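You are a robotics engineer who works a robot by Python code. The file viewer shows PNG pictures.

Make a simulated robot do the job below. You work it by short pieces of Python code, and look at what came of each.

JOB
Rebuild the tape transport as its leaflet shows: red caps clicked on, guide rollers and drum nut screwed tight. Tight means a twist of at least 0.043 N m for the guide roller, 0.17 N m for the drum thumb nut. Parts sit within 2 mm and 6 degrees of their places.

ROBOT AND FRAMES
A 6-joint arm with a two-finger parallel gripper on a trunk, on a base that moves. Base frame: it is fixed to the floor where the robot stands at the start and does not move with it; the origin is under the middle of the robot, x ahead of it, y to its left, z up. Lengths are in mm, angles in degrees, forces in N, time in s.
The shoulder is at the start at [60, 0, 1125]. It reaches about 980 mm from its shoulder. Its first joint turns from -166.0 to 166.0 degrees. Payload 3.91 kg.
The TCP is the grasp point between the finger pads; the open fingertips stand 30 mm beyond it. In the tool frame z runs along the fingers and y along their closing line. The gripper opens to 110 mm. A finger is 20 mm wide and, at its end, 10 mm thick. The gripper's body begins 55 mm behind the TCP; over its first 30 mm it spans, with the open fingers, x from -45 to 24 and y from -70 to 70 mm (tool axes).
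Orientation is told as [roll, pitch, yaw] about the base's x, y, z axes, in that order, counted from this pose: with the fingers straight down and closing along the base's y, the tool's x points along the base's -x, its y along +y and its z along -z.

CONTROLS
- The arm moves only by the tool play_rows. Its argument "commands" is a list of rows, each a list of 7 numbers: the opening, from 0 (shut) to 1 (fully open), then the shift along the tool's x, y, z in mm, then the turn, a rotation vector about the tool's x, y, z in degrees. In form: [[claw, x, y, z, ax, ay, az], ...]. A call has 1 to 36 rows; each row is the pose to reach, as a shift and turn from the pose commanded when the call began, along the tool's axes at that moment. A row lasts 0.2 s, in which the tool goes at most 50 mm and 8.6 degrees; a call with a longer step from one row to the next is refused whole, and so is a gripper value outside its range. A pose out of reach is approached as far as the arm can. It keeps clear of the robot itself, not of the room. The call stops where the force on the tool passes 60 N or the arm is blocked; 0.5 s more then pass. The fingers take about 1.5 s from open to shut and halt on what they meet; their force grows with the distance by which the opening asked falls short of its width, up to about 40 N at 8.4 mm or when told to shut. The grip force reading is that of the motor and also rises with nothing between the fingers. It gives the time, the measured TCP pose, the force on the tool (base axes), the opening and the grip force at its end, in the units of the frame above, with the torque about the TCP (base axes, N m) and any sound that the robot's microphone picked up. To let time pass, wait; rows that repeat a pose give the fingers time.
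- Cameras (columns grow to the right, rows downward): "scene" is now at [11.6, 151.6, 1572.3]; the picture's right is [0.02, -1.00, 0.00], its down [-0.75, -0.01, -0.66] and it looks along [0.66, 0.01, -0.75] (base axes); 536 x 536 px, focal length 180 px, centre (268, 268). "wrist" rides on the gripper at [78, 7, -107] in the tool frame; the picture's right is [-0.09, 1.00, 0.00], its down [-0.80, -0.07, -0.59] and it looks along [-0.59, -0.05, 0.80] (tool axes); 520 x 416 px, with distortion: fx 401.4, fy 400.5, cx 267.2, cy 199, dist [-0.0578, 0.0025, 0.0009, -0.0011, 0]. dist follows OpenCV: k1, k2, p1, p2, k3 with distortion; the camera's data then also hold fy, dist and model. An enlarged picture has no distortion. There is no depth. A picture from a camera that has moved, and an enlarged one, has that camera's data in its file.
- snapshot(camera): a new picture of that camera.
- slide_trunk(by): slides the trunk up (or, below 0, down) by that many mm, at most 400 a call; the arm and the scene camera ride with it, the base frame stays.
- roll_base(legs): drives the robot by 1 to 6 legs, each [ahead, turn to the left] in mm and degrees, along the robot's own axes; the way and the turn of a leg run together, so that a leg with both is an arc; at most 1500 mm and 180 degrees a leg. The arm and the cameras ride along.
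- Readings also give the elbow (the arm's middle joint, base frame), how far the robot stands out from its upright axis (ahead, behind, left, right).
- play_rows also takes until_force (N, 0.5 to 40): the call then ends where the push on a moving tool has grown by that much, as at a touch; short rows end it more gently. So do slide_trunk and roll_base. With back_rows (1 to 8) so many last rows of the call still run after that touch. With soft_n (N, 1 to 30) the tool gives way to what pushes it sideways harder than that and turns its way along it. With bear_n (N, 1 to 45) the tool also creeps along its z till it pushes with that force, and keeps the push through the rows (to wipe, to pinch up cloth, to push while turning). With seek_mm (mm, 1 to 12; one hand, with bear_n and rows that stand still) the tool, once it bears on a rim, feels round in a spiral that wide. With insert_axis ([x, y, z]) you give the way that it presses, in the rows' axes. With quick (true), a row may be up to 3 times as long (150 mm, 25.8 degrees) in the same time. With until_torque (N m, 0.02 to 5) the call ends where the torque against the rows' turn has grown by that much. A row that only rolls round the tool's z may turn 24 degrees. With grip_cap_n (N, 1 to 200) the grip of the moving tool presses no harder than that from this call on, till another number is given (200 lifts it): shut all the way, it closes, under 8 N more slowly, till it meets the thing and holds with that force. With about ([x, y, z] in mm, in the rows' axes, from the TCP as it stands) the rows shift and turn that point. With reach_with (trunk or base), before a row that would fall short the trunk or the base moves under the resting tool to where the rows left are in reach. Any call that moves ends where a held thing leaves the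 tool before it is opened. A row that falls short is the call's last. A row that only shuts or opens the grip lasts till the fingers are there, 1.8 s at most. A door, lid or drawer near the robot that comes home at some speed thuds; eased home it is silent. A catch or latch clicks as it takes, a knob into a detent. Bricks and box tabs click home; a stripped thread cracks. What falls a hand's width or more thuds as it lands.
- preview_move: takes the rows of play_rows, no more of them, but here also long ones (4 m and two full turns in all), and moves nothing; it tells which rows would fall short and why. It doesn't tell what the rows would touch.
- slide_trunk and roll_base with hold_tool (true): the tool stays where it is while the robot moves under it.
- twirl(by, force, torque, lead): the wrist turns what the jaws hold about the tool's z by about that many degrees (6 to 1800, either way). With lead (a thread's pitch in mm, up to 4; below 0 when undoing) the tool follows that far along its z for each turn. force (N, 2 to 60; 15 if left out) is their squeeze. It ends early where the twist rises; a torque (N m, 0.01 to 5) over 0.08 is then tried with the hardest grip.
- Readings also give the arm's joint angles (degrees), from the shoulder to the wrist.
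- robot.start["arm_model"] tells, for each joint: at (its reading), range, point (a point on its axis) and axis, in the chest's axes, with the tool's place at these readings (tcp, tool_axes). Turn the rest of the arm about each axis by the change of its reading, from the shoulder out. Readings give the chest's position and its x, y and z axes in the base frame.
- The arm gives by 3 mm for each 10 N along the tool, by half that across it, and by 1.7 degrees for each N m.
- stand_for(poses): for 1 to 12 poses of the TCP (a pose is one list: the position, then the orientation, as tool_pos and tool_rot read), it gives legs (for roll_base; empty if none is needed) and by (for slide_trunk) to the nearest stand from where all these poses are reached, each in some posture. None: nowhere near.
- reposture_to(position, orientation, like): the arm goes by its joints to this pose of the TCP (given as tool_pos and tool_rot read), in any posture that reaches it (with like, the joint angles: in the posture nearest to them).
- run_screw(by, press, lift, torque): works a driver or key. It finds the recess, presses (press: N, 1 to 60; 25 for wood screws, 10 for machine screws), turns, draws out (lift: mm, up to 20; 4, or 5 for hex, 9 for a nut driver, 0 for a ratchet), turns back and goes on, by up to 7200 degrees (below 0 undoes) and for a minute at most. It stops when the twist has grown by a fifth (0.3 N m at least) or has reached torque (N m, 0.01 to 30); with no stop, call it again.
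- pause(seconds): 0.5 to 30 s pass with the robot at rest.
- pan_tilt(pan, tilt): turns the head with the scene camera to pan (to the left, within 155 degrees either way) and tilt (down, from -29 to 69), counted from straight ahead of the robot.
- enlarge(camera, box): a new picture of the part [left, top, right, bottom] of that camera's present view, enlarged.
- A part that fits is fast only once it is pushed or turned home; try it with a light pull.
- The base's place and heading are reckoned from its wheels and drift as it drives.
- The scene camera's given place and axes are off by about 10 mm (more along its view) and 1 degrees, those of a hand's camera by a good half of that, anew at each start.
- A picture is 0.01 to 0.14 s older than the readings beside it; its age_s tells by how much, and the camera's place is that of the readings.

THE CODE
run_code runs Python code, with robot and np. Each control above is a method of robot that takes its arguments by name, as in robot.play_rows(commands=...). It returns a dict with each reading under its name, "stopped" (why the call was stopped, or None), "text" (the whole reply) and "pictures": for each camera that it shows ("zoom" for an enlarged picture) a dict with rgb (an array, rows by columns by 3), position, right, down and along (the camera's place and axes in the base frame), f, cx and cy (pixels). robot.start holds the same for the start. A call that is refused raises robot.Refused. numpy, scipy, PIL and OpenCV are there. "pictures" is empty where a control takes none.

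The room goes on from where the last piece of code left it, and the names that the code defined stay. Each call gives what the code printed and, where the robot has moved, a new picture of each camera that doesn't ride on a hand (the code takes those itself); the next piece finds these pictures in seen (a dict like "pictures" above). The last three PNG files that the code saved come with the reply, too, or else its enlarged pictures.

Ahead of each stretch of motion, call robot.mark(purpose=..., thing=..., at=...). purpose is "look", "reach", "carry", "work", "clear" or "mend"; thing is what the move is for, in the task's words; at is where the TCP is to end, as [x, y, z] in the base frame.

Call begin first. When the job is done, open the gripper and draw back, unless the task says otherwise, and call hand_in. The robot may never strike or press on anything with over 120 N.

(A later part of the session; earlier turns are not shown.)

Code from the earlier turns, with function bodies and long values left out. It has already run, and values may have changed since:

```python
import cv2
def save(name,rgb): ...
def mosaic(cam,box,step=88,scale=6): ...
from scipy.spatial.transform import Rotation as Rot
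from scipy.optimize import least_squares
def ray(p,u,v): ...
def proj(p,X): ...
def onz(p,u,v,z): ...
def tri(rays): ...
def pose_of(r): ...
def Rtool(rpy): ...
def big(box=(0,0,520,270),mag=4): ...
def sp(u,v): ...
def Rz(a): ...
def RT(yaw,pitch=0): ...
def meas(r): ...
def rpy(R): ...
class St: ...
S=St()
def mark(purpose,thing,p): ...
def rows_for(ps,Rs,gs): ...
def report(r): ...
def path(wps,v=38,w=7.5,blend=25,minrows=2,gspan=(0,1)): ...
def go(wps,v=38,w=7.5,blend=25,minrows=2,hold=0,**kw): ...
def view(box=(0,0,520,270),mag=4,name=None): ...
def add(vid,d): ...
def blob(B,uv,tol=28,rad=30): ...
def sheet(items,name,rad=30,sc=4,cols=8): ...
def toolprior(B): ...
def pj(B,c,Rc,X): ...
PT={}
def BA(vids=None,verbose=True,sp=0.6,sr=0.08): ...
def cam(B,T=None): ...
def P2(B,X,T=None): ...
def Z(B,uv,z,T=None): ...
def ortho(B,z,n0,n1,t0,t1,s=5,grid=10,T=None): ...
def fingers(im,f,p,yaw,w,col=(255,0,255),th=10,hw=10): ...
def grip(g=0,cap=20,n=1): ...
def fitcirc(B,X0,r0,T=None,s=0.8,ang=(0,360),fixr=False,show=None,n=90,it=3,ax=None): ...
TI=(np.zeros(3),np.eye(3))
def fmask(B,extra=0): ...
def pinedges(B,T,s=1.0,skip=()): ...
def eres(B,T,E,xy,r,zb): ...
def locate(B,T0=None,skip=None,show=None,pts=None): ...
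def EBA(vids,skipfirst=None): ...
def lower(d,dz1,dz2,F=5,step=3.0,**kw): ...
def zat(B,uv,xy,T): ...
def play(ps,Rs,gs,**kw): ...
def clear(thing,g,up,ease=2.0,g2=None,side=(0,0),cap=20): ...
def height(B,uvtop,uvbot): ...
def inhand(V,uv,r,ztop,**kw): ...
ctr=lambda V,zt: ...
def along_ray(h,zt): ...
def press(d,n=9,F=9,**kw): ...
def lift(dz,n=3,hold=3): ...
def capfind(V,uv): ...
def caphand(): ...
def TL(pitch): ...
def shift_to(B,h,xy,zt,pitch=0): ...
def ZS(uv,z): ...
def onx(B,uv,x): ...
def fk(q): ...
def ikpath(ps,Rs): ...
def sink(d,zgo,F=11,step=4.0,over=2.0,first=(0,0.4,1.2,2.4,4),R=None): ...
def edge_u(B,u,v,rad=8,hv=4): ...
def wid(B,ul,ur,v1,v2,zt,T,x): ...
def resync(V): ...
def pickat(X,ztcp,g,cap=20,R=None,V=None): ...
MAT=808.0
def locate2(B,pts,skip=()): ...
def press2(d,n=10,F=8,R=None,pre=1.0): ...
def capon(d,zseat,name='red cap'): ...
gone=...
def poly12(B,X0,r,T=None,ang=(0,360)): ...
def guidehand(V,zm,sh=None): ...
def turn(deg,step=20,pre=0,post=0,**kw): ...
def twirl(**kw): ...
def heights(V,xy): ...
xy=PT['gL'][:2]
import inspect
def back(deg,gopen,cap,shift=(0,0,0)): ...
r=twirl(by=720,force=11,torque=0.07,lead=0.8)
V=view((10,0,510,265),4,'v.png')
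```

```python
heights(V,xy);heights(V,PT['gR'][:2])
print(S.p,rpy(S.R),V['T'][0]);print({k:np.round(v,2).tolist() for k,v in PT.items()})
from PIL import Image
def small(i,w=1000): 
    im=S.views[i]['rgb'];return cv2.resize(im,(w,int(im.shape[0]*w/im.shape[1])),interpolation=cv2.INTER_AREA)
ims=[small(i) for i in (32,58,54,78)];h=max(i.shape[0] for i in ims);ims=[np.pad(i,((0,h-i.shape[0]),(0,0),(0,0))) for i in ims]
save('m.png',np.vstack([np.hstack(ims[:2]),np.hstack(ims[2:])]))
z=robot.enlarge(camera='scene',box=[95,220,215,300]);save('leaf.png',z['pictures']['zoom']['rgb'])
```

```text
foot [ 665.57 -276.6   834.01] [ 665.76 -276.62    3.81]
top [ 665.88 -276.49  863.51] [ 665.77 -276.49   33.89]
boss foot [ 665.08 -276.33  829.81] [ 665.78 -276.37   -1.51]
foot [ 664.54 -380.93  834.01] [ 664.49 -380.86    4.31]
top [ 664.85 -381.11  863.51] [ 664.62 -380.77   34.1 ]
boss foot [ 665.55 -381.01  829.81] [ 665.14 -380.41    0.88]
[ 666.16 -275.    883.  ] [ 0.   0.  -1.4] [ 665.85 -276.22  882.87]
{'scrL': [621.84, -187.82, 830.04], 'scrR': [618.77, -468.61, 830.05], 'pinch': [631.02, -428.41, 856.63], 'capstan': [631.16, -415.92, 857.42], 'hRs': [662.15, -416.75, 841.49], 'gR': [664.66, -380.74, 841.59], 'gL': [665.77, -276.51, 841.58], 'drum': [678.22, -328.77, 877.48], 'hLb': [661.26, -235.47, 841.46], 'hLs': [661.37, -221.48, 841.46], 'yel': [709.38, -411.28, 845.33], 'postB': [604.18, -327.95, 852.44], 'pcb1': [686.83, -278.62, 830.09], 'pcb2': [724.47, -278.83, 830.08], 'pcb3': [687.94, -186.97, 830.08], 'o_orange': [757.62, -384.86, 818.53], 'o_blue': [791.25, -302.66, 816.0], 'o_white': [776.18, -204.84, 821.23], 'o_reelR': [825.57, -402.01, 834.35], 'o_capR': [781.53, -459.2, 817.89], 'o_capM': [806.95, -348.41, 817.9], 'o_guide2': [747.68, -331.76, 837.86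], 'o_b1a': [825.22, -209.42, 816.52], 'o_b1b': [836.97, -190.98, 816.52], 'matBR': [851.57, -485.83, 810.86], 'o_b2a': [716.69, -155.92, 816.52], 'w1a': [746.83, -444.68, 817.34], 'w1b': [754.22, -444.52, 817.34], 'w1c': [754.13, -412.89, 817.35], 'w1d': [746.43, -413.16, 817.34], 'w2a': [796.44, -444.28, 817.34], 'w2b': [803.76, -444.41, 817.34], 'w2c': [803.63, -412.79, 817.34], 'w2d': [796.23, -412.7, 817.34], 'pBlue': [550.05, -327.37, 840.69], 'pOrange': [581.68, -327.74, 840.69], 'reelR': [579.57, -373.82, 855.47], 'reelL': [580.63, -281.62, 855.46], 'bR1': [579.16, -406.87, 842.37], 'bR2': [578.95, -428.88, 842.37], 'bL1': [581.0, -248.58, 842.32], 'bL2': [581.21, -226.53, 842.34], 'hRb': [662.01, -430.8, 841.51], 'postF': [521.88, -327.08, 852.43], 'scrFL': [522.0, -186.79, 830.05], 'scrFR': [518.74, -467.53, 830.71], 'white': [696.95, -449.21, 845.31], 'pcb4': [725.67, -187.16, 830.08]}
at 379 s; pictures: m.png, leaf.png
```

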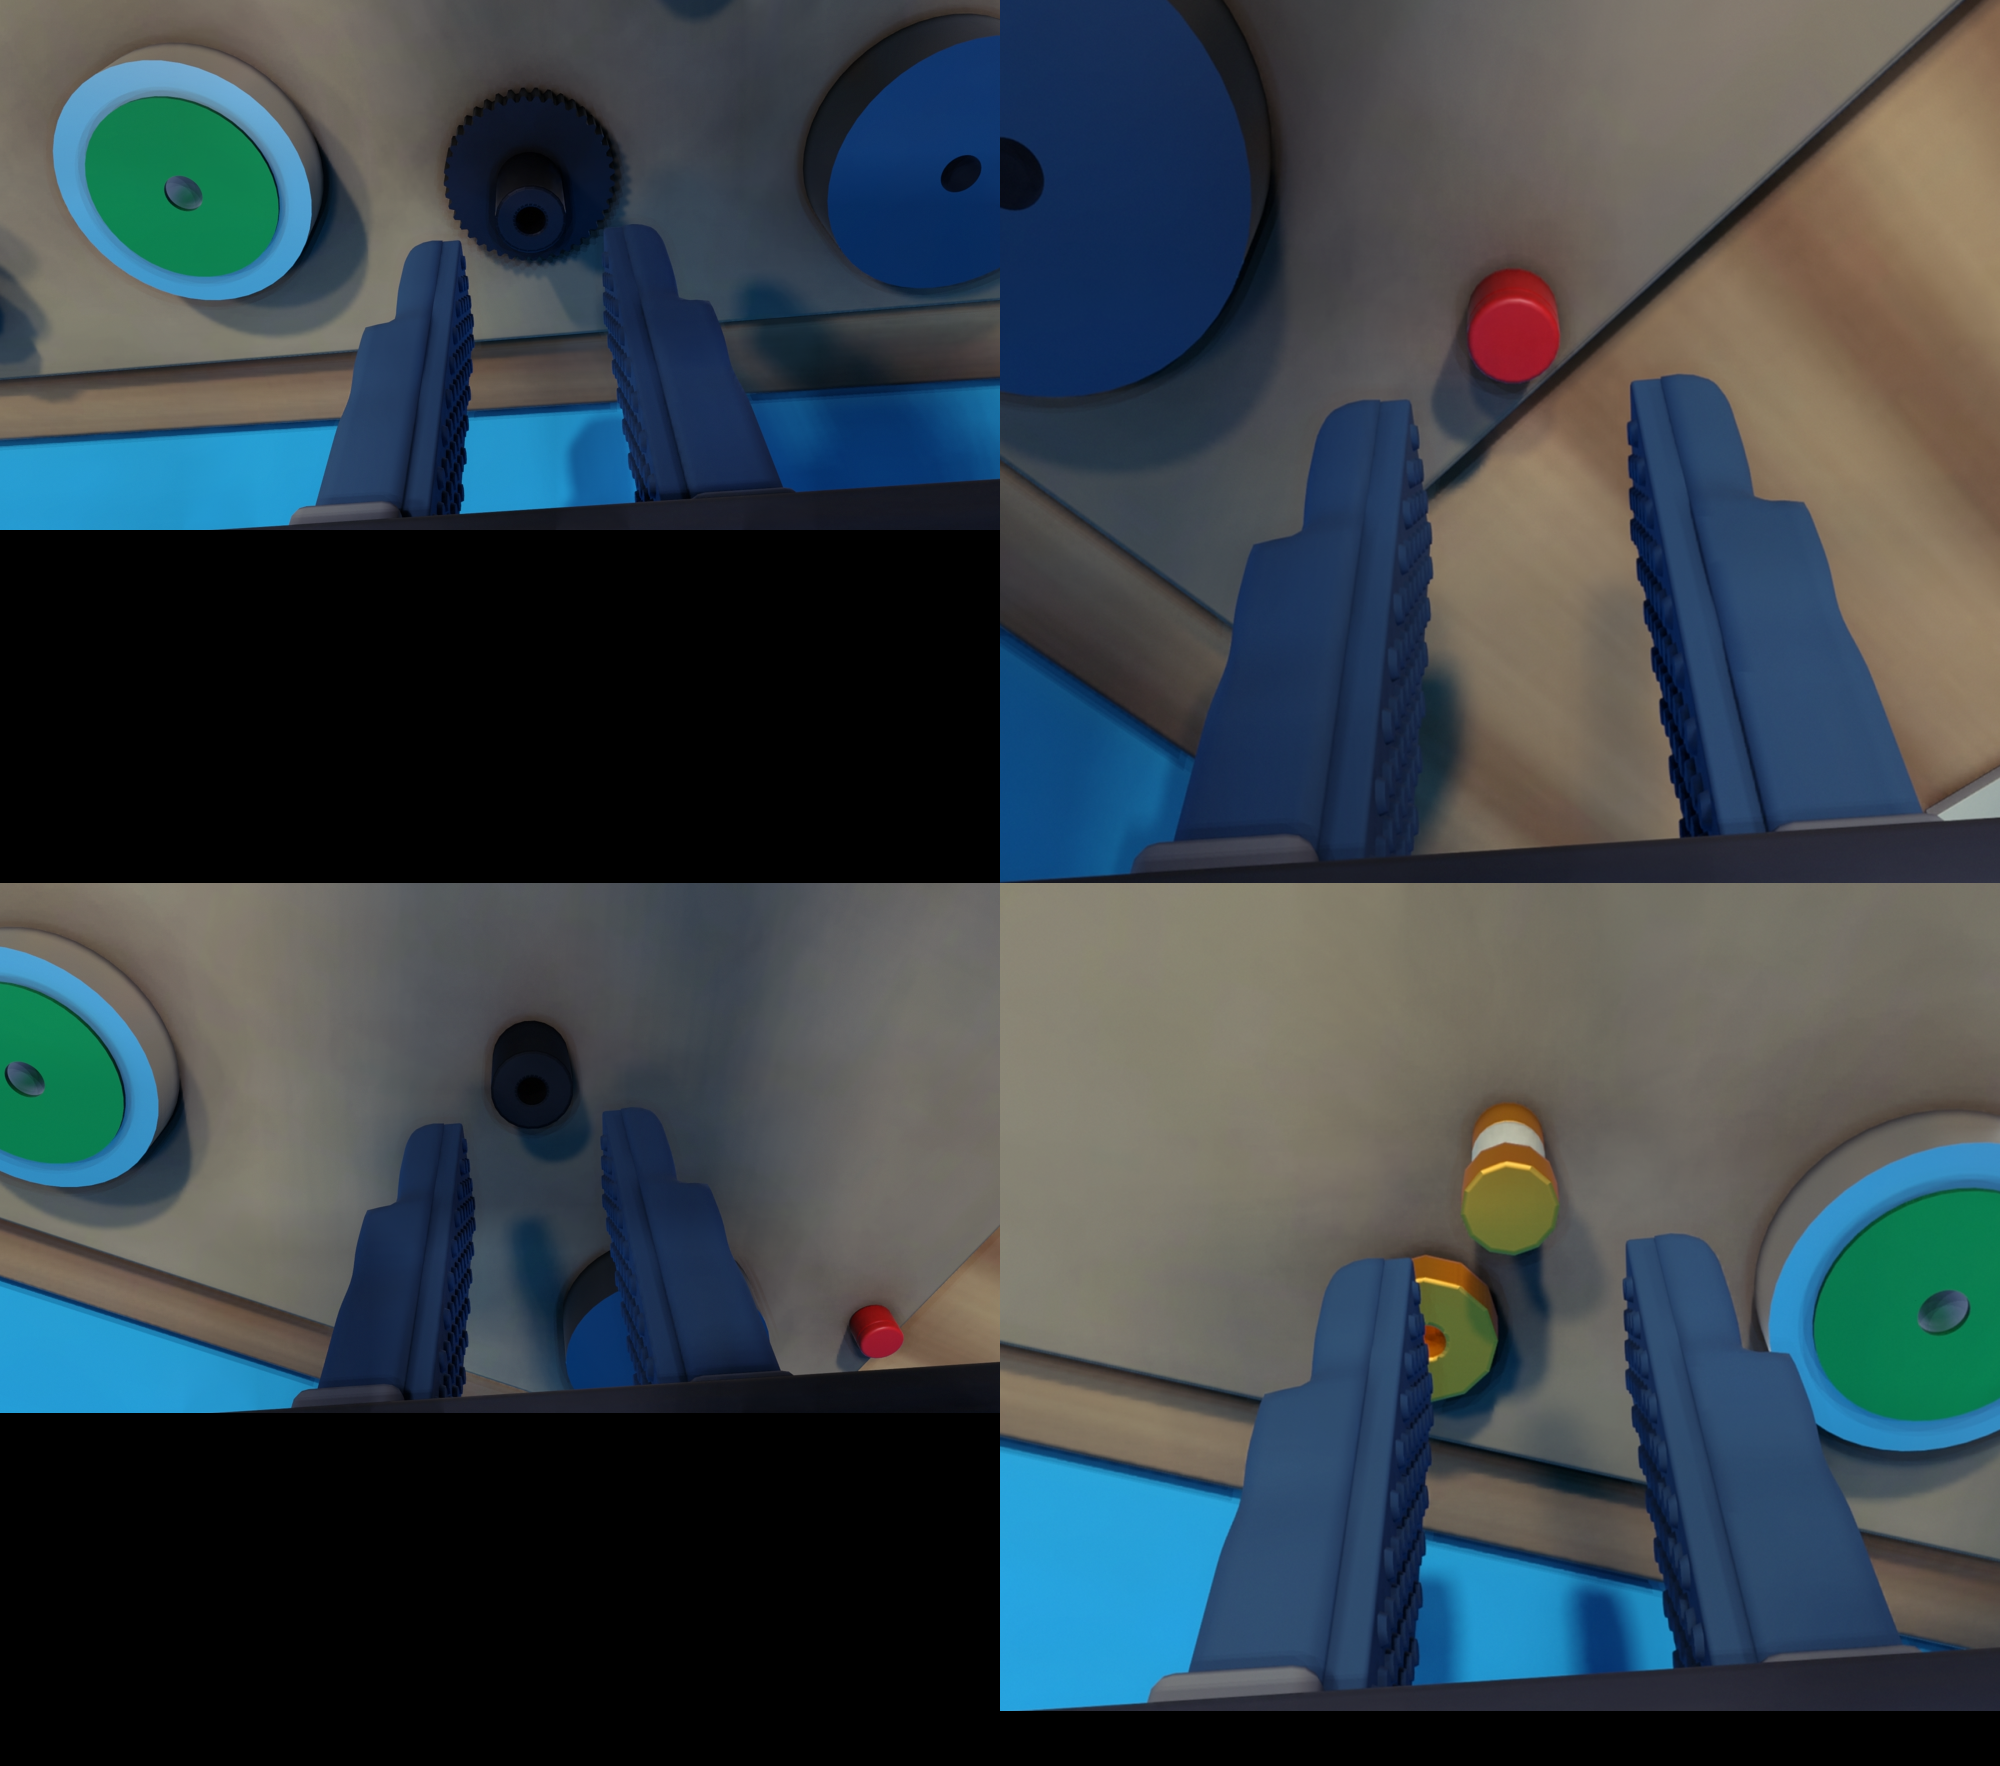

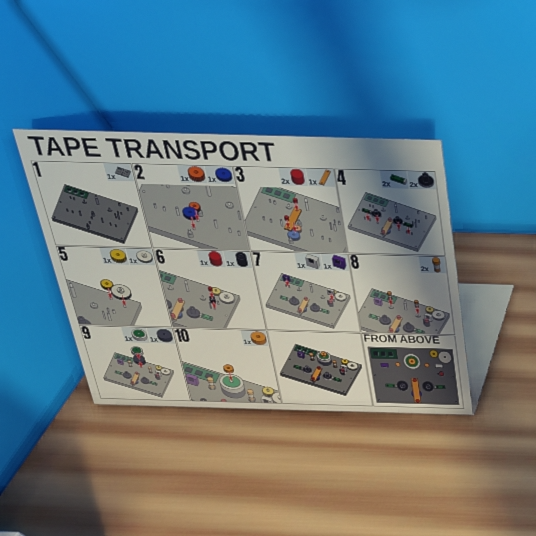

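```python
mark('clear','left guide roller',S.p+[0,0,24])
r=go([(S.p+[0,0,24],None,None)],v=26)
hov=np.array([805.9,136.3,882.])
mark('reach','lower drum',[805.9,136.3,841])
r=go([(S.p+[25,60,8],RT(0),45),(hov+[-12,-45,16],RT(0),84),(hov,RT(0),84)],v=42,blend=40)
Vh=V=view((10,0,510,265),4,'v.png')
```

```text
t 380.2 meas [ 667.01 -276.23  906.  ] [-0.2  0.2 -1.4] cmd [ 666.16 -275.    907.  ] [ 0.   0.  -1.4] F [-0.15 -0.49 -0.1 ] T [-0.01  0.02  0.  ] w 23.9 gf 0.1
   > joints allow a turn about the tool's z of: [180.0, -160.0]
t 383.2 meas [803.61 136.7  880.1 ] [-0.3  0.2  0.1] cmd [805.9 136.3 882. ] [0. 0. 0.] F [ 0.35 -0.41  0.  ] T [-0.01  0.04 -0.02] w 83.4 gf 0.1
   > joints allow a turn about the tool's z of: [140.0, -190.0]
at 383 s; pictures: scene, v.png
```

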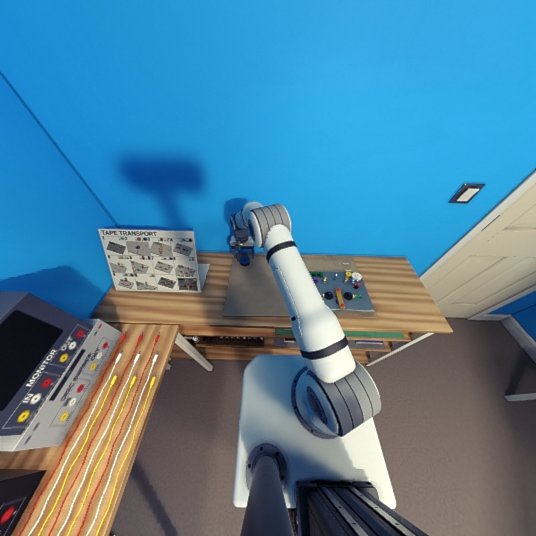

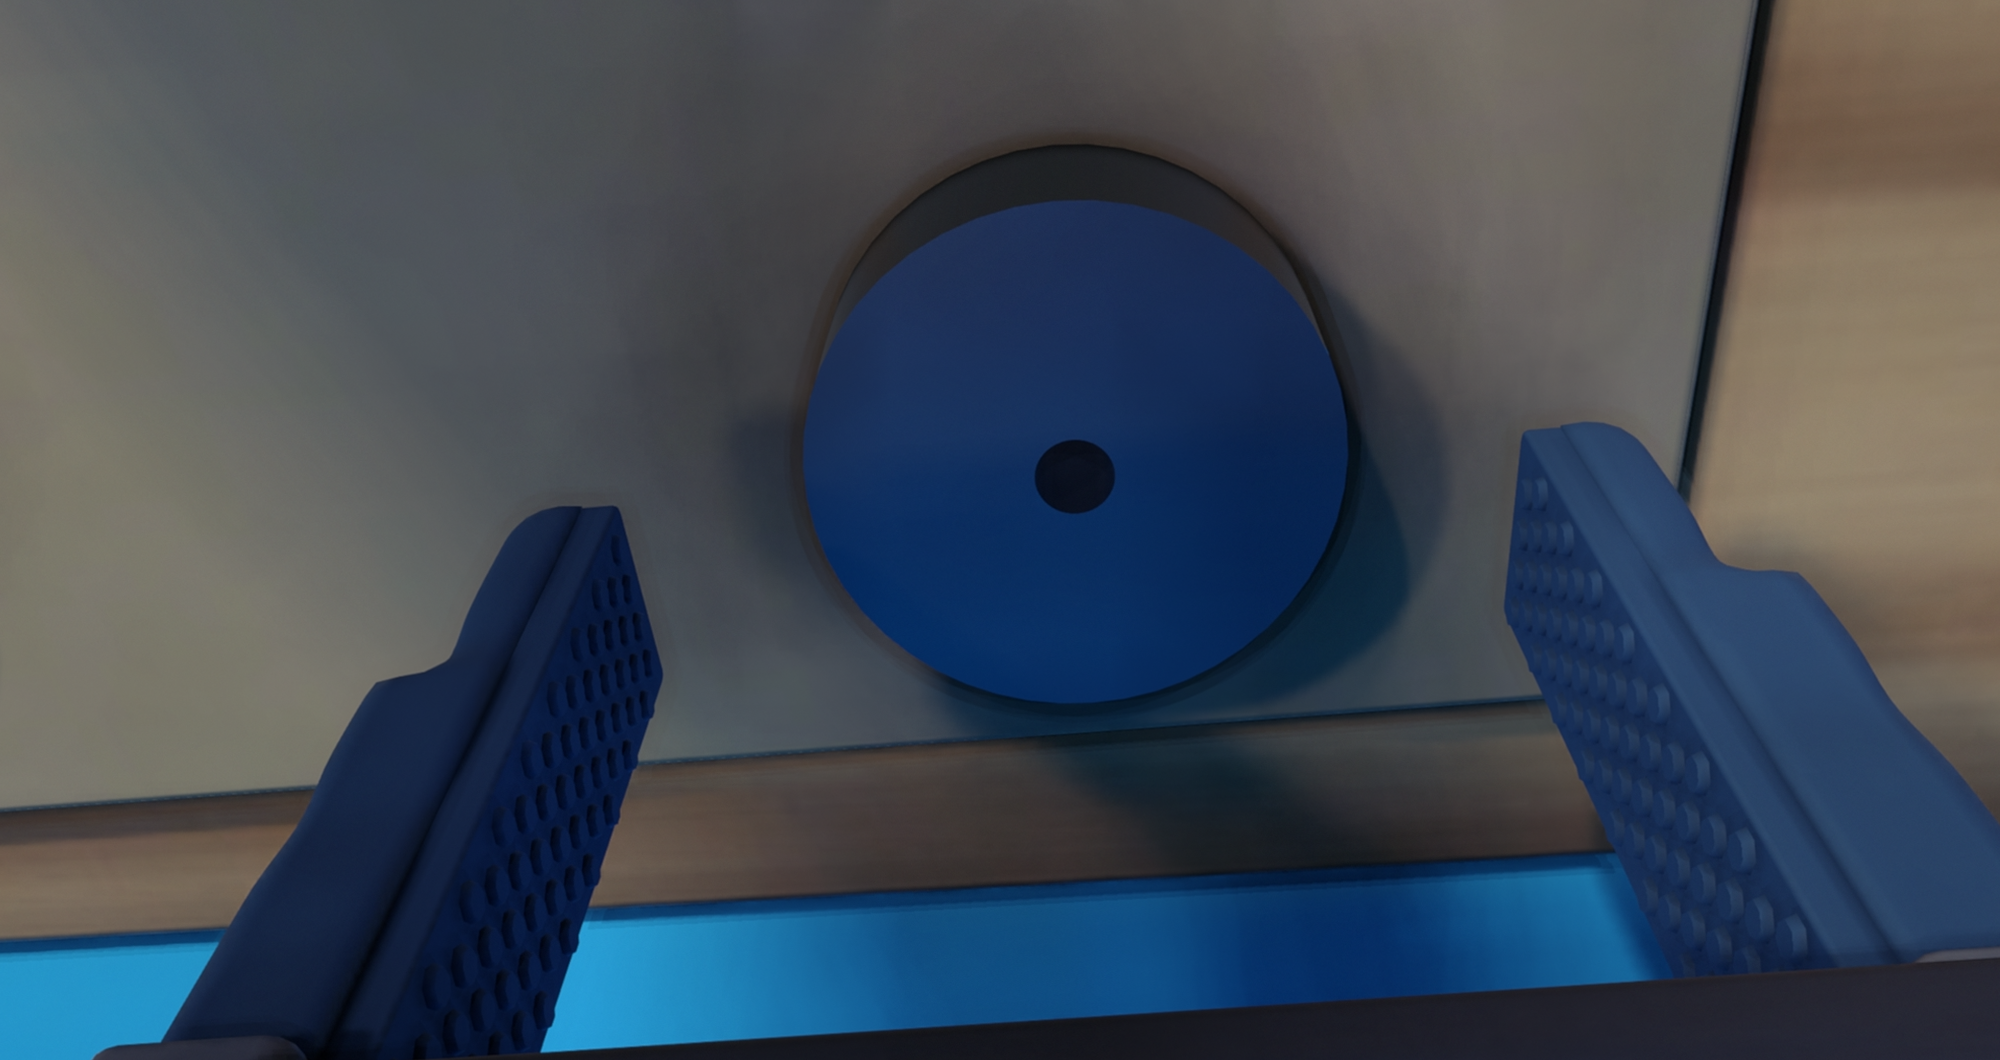

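```python
T=toolprior(V);print(T[0],rpy(T[1]));sh=V['rgb'].copy()
for h in (19,20,21):
    c=Z(V,(1075,477),MAT+h,T);c=np.array(c).reshape(-1)
    top=fitcirc(V,c,29.4,T,s=1.5,show=sh if h==20 else None);bore=fitcirc(V,c,4.3,T,s=.7)
    bot=fitcirc(V,[*top[0][:2],MAT],top[1],T,s=1.5,ang=(125,235),fixr=True,show=sh if h==20 else None)
    print(h,top,bore,bot)
save('v.png',sh)
```

```text
[803.44 137.03 880.  ] [-0.34  0.25  0.12]
19 (array([805.58, 137.4 , 827.  ]), np.float64(29.60492408639627), 0.02955220898310884, 0.9222222222222223) (array([805.59, 137.37, 827.  ]), np.float64(4.363636119249974), 0.0097283628787741, 1.0) (array([805.39, 137.4 , 808.  ]), np.float64(29.60492408639627), 0.010855066523427936, 0.9666666666666667)
20 (array([805.1 , 137.41, 828.  ]), np.float64(29.42272942611942), 0.02604562046704828, 0.9333333333333333) (array([805.11, 137.39, 828.  ]), np.float64(4.3358978697810215), 0.009526109772545421, 1.0) (array([805.19, 137.4 , 808.  ]), np.float64(29.42272942611942), 0.010185475033804181, 0.9777777777777777)
21 (array([804.62, 137.42, 829.  ]), np.float64(29.23704165933379), 0.02787915625549786, 0.9222222222222223) (array([804.62, 137.4 , 829.  ]), np.float64(4.309559367607972), 0.009445542210489322, 1.0) (array([804.99, 137.39, 808.  ]), np.float64(29.23704165933379), 0.029765727505283834, 0.9777777777777777)
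at 383 s; pictures: v.png
```

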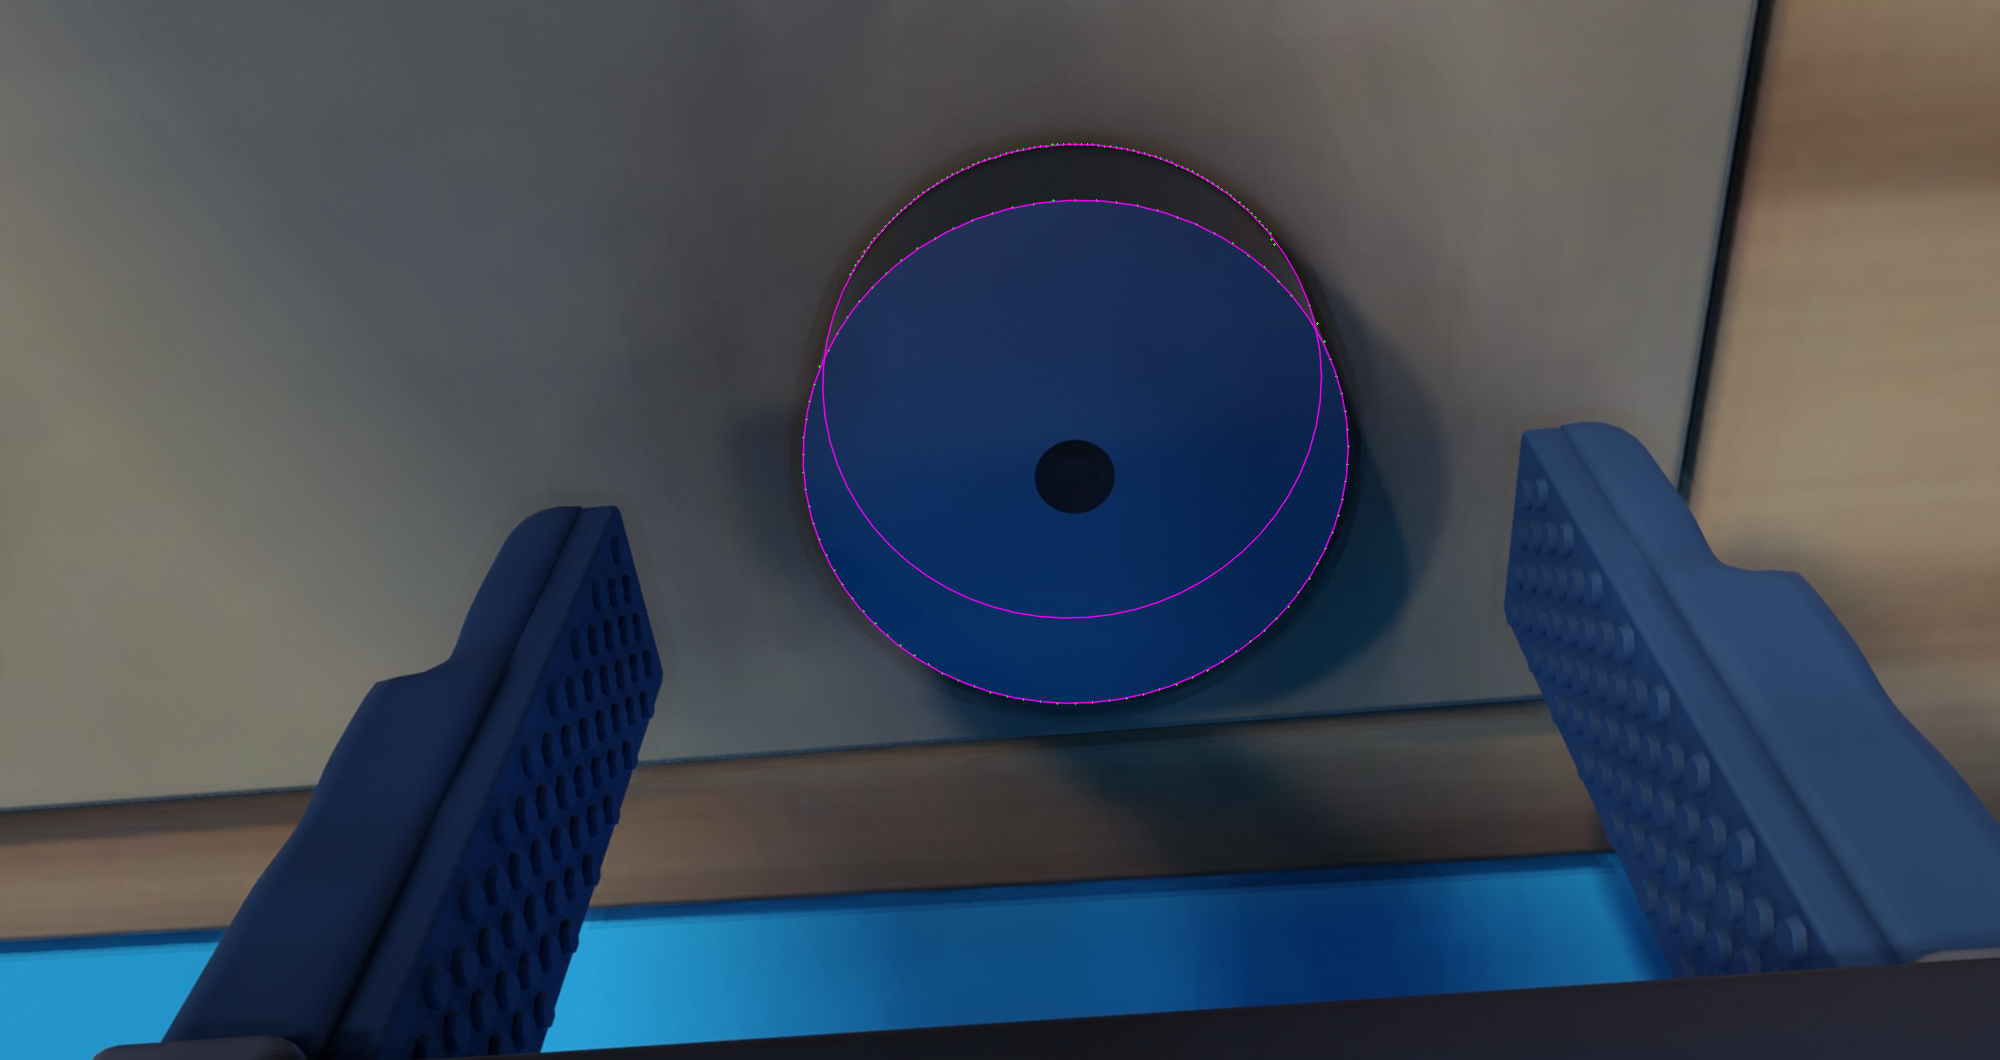

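```python
for i in (80,81,82,86): print(i,rpy(S.views[i]['T'][1]),rpy(S.views[i]['mR']),S.views[i]['T'][0]-S.views[i]['p'])
```

```text
80 [  0.09   0.04 120.26] [  0.1   0.1 120.3] [-0.49 -1.1  -0.71]
81 [  0.07   0.1  120.24] [  0.1   0.1 120.3] [-1.07 -1.13 -0.96]
82 [  -0.06   -0.04 -149.49] [   0.     0.  -149.8] [-0.88 -2.29  0.16]
86 [-0.35  0.23 -1.37] [-0.2  0.2 -1.4] [-0.31 -1.21 -0.13]
at 383 s; pictures: none, as the robot has not moved
```

```python
S.R=Rot.from_euler('xyz',[-0.3,0.2,0],degrees=True).as_matrix()@RT(0)
r=pickat([805.2,137.4],841.0,70,cap=24,R=RT(0))
Vg=V=view((10,0,510,265),4,'v.png')
T=toolprior(V);zm=T[0][2]-MAT;print(T[0],rpy(T[1]),zm)
sh=V['rgb'].copy()
for dz in(-.7,0,.7):
    top=fitcirc(V,[0,0,zm+dz-19.8],29.45,TI,s=1.5,ang=(-55,55,125,235),show=sh if dz==0 else None);bore=fitcirc(V,top[0],4.33,TI,s=.7,show=sh if dz==0 else None);bot=fitcirc(V,[*top[0][:2],zm+dz],29.45,TI,s=1.0,ang=(-50,50),fixr=True,show=sh if dz==0 else None)
    print(dz,top,bore,bot)
save('v.png',sh)
```

```text
t 384.5 meas [807.18 136.16 841.8 ] [0.  0.  0.1] cmd [807.66 136.67 843.  ] [0. 0. 0.] F [ 0.32  0.39 -0.4 ] T [ 0.02 -0.03  0.03] w 71.6 gf 0.1
   > joints allow a turn about the tool's z of: [140.0, -190.0]
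t 385.2 meas [807.04 136.12 842.  ] [0. 0. 0.] cmd [807.66 136.67 843.  ] [0. 0. 0.] F [ 1.16 -0.17  0.5 ] T [ 0.04  0.01 -0.04] w 58.0 gf 17.7
   > mean force: [-0.03, 0.24, 0.21]
   > joints allow a turn about the tool's z of: [140.0, -190.0]
[806.69 136.16 841.44] [-0.04  0.09  0.03] 33.444897173215054
-0.7 (array([ 1.38, -0.12, 12.94]), np.float64(29.42262809258306), 0.030123462176527838, 0.9833333333333333) (array([ 1.39, -0.15, 12.94]), np.float64(4.346187242304738), 0.00915762255904884, 1.0) (array([ 1.3 , -0.16, 32.74]), 29.45, 0.01981773029568501, 1.0)
0 (array([ 0.94, -0.14, 13.64]), np.float64(29.5934395853106), 0.030043445537939917, 0.9833333333333333) (array([ 0.95, -0.17, 13.64]), np.float64(4.370663954614922), 0.00894821148271241, 1.0) (array([ 1.09, -0.17, 33.44]), 29.45, 0.01977293383123424, 1.0)
0.7 (array([ 0.51, -0.15, 14.34]), np.float64(29.76429347805128), 0.030519609878927767, 0.9833333333333333) (array([ 0.52, -0.18, 14.34]), np.float64(4.394785692413703), 0.009803035801339899, 1.0) (array([ 0.88, -0.18, 34.14]), 29.45, 0.02023299783562038, 1.0)
at 385 s; pictures: scene, v.png
```

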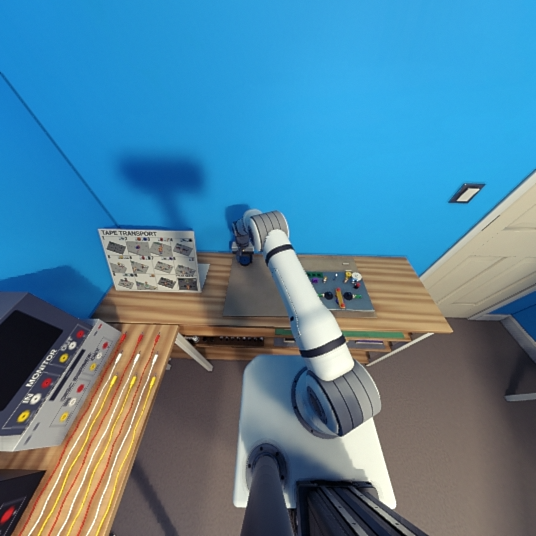

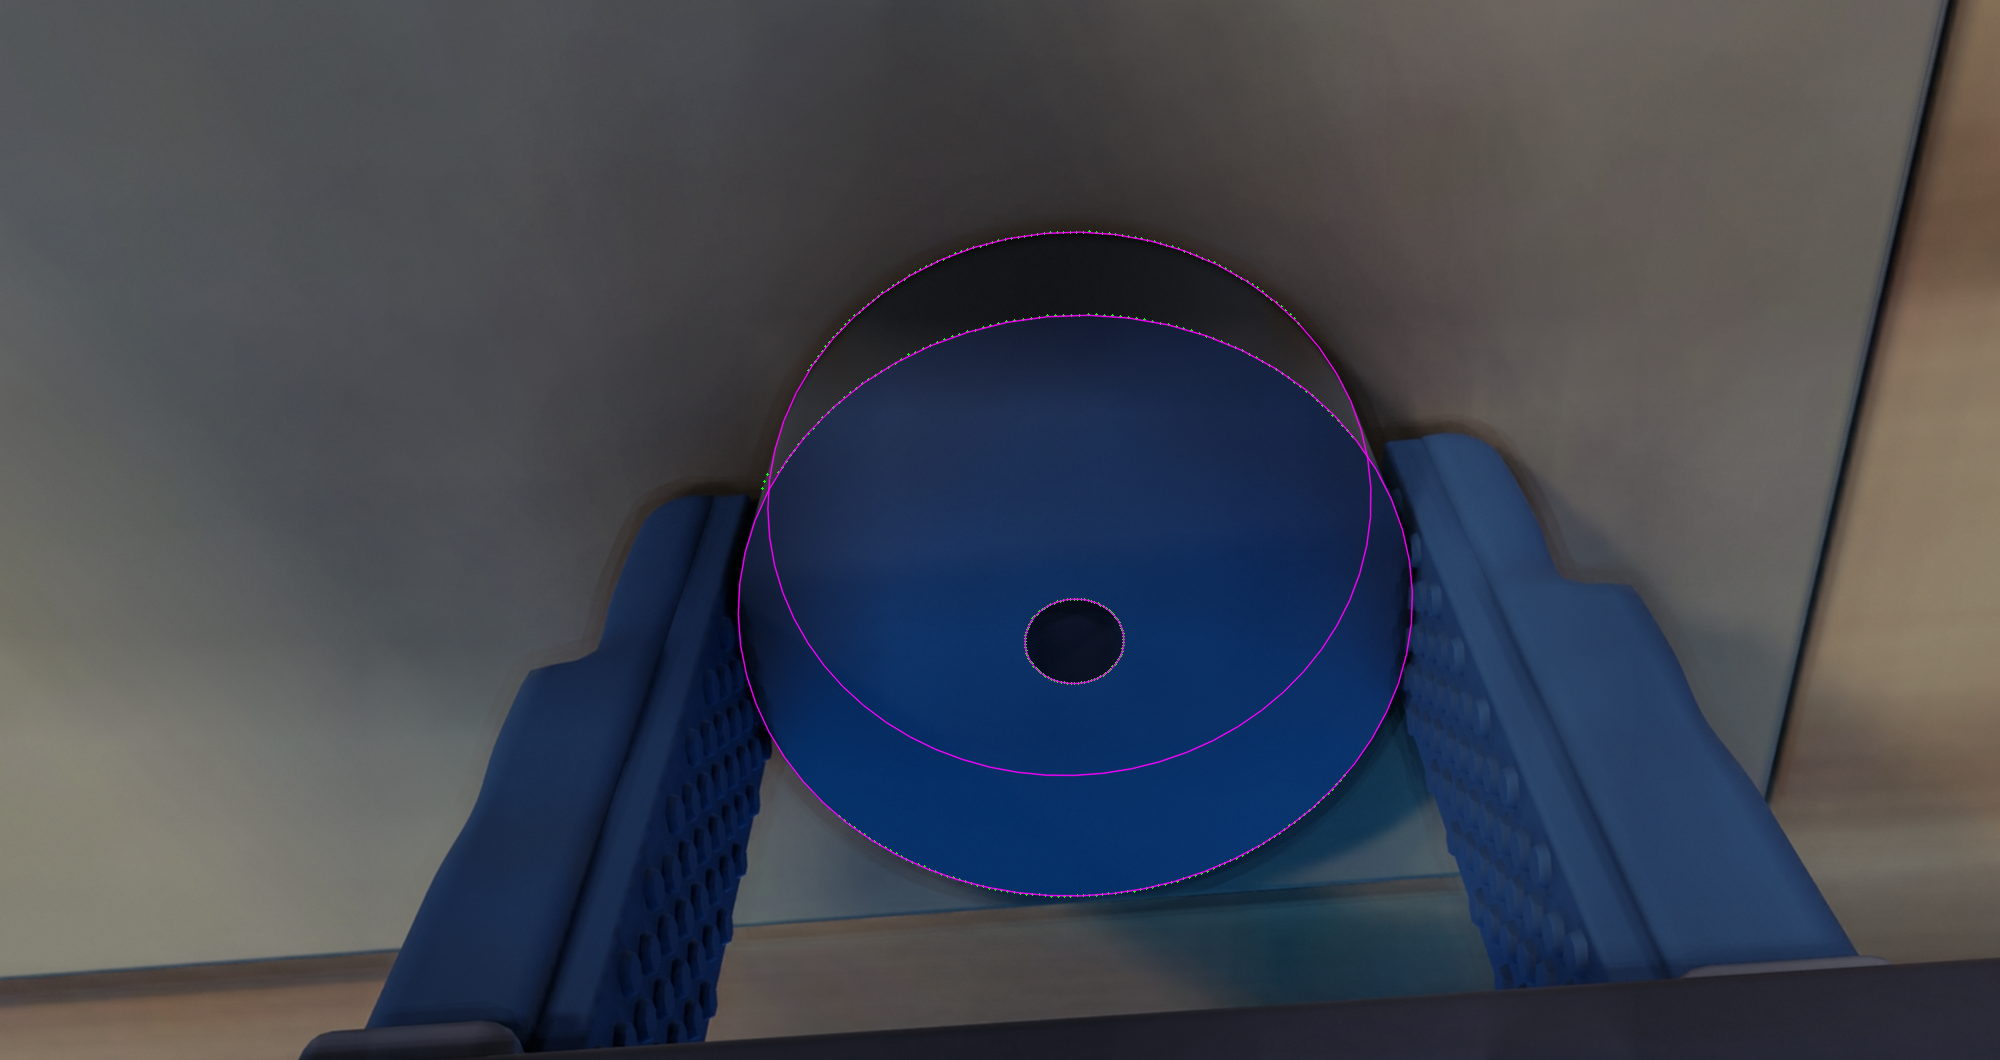

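```python
sx=PT['drum'][:2].copy();zm=33.05;R=RT(55);off=(R@np.array([1.25,-.15,0]))[:2]
hov=np.array([*(sx-off+[.4,.6]),877.5+zm+5])
mark('carry','lower drum',[sx[0],sx[1],863])
r=go([(S.p+[-2,-2,40],None,None),(np.array([770,20,926.]),RT(12),None),(hov+[6,22,12],R,None),(hov,R,None)],v=38,blend=35,hold=1)
V=view((10,0,510,265),4,'v.png');gone.add('drumS')
```

```text
t 389.0 meas [ 678.06 -328.16  911.3 ] [-0.1 -0.2 55.2] cmd [ 679.22 -327.06  915.55] [ 0.  0. 55.] F [ 0.99  0.38 -2.1 ] T [ 0.   -0.01 -0.02] w 58.0 gf 23.0
   > joints allow a turn about the tool's z of: [240.0, -90.0]
at 389 s; pictures: scene, v.png
```

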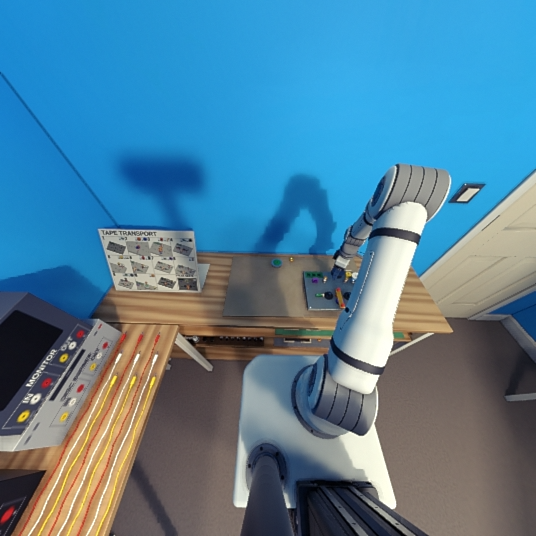

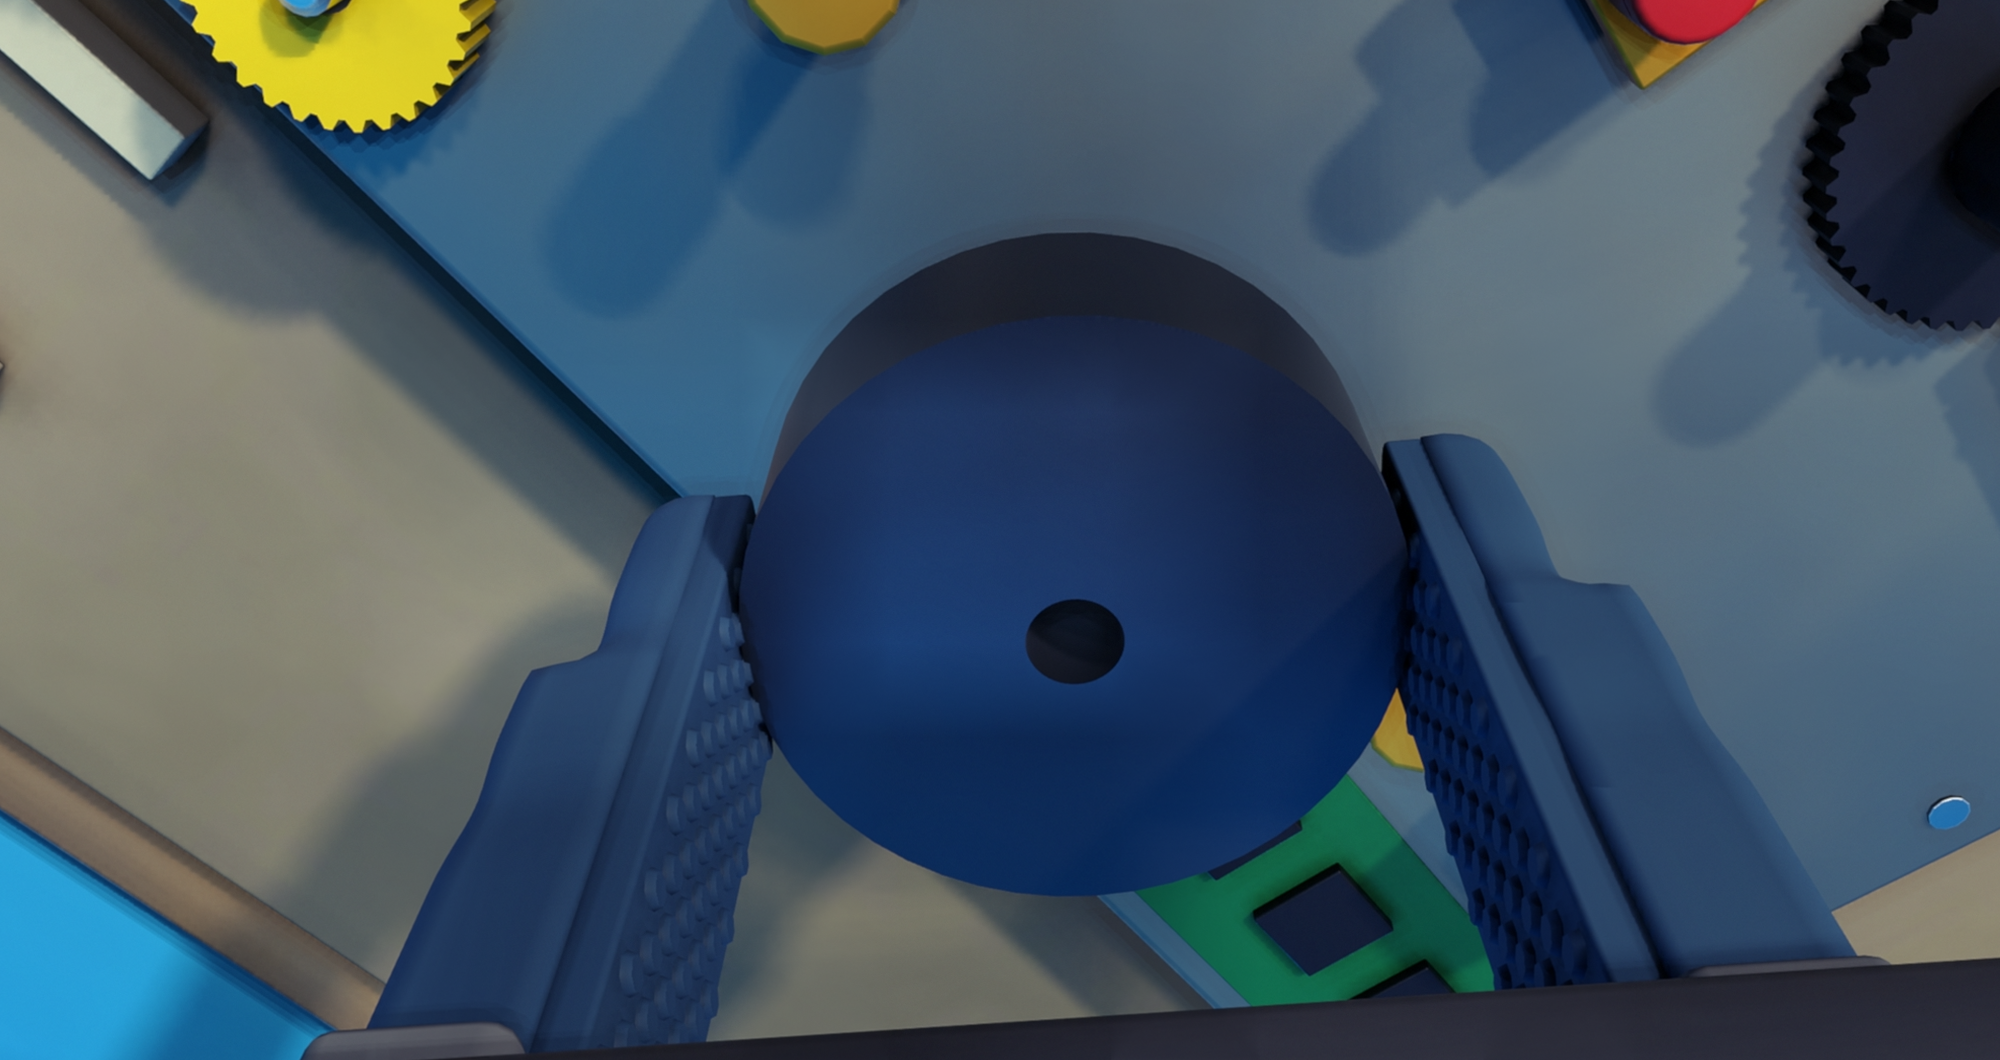

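```python
Tp=toolprior(V);print(Tp[0],rpy(Tp[1]))
# chip corners from the earlier, well located views
def tri(obs):
    f=lambda X:np.concatenate([P2(S.views[i],X[None],S.views[i]['T'])[0]-np.array(uv) for i,uv in obs])
    s=least_squares(f,[700,-240,833.]);return s.x,np.abs(s.fun).max()
for k in('scrL','w1c','w1d','yel','pcb3','pcb4','w2d','w2c'):print(k,P2(V,PT[k][None],Tp).round())
def crop(V,c,w=90,m=5):
    im=np.pad(V['rgb'],((w,w),(w,w),(0,0)));x,y=int(c[0]),int(c[1]);o=cv2.resize(im[y:y+2*w,x:x+2*w],None,fx=m,fy=m,interpolation=cv2.INTER_CUBIC)
    o=np.clip(255*(o/255.)**.7,0,255).astype(np.uint8)
    for g in range((x-w)//10*10+10,x+w,10):
        X=int((g-(x-w)+.5)*m);cv2.line(o,(X,0),(X,8),(255,255,255),1)
        if g%20==0: cv2.putText(o,str(g),(X-15,22),0,.4,(255,255,255),1)
    for g in range((y-w)//10*10+10,y+w,10):
        Y=int((g-(y-w)+.5)*m);cv2.line(o,(0,Y),(8,Y),(255,255,255),1)
        if g%20==0: cv2.putText(o,str(g),(10,Y+4),0,.4,(255,255,255),1)
    return o
save('c.png',np.vstack([np.hstack([crop(V,(180,140),65),crop(V,(1948,812),65),crop(V,(1320,920),65)]),np.hstack([crop(V,(305,20),65),crop(V,(825,30),65),crop(V,(1400,740),65)])]))
```

```text
[ 677.91 -328.65  911.86] [-0.11 -0.16 55.28]
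scrL [[1945.  815.]]
w1c [[146. 189.]]
w1d [[179. 145.]]
yel [[289.  -9.]]
pcb3 [[1553. 1020.]]
pcb4 [[1360. 1117.]]
w2d [[-29. 398.]]
w2c [[-57. 431.]]
at 389 s; pictures: c.png
```

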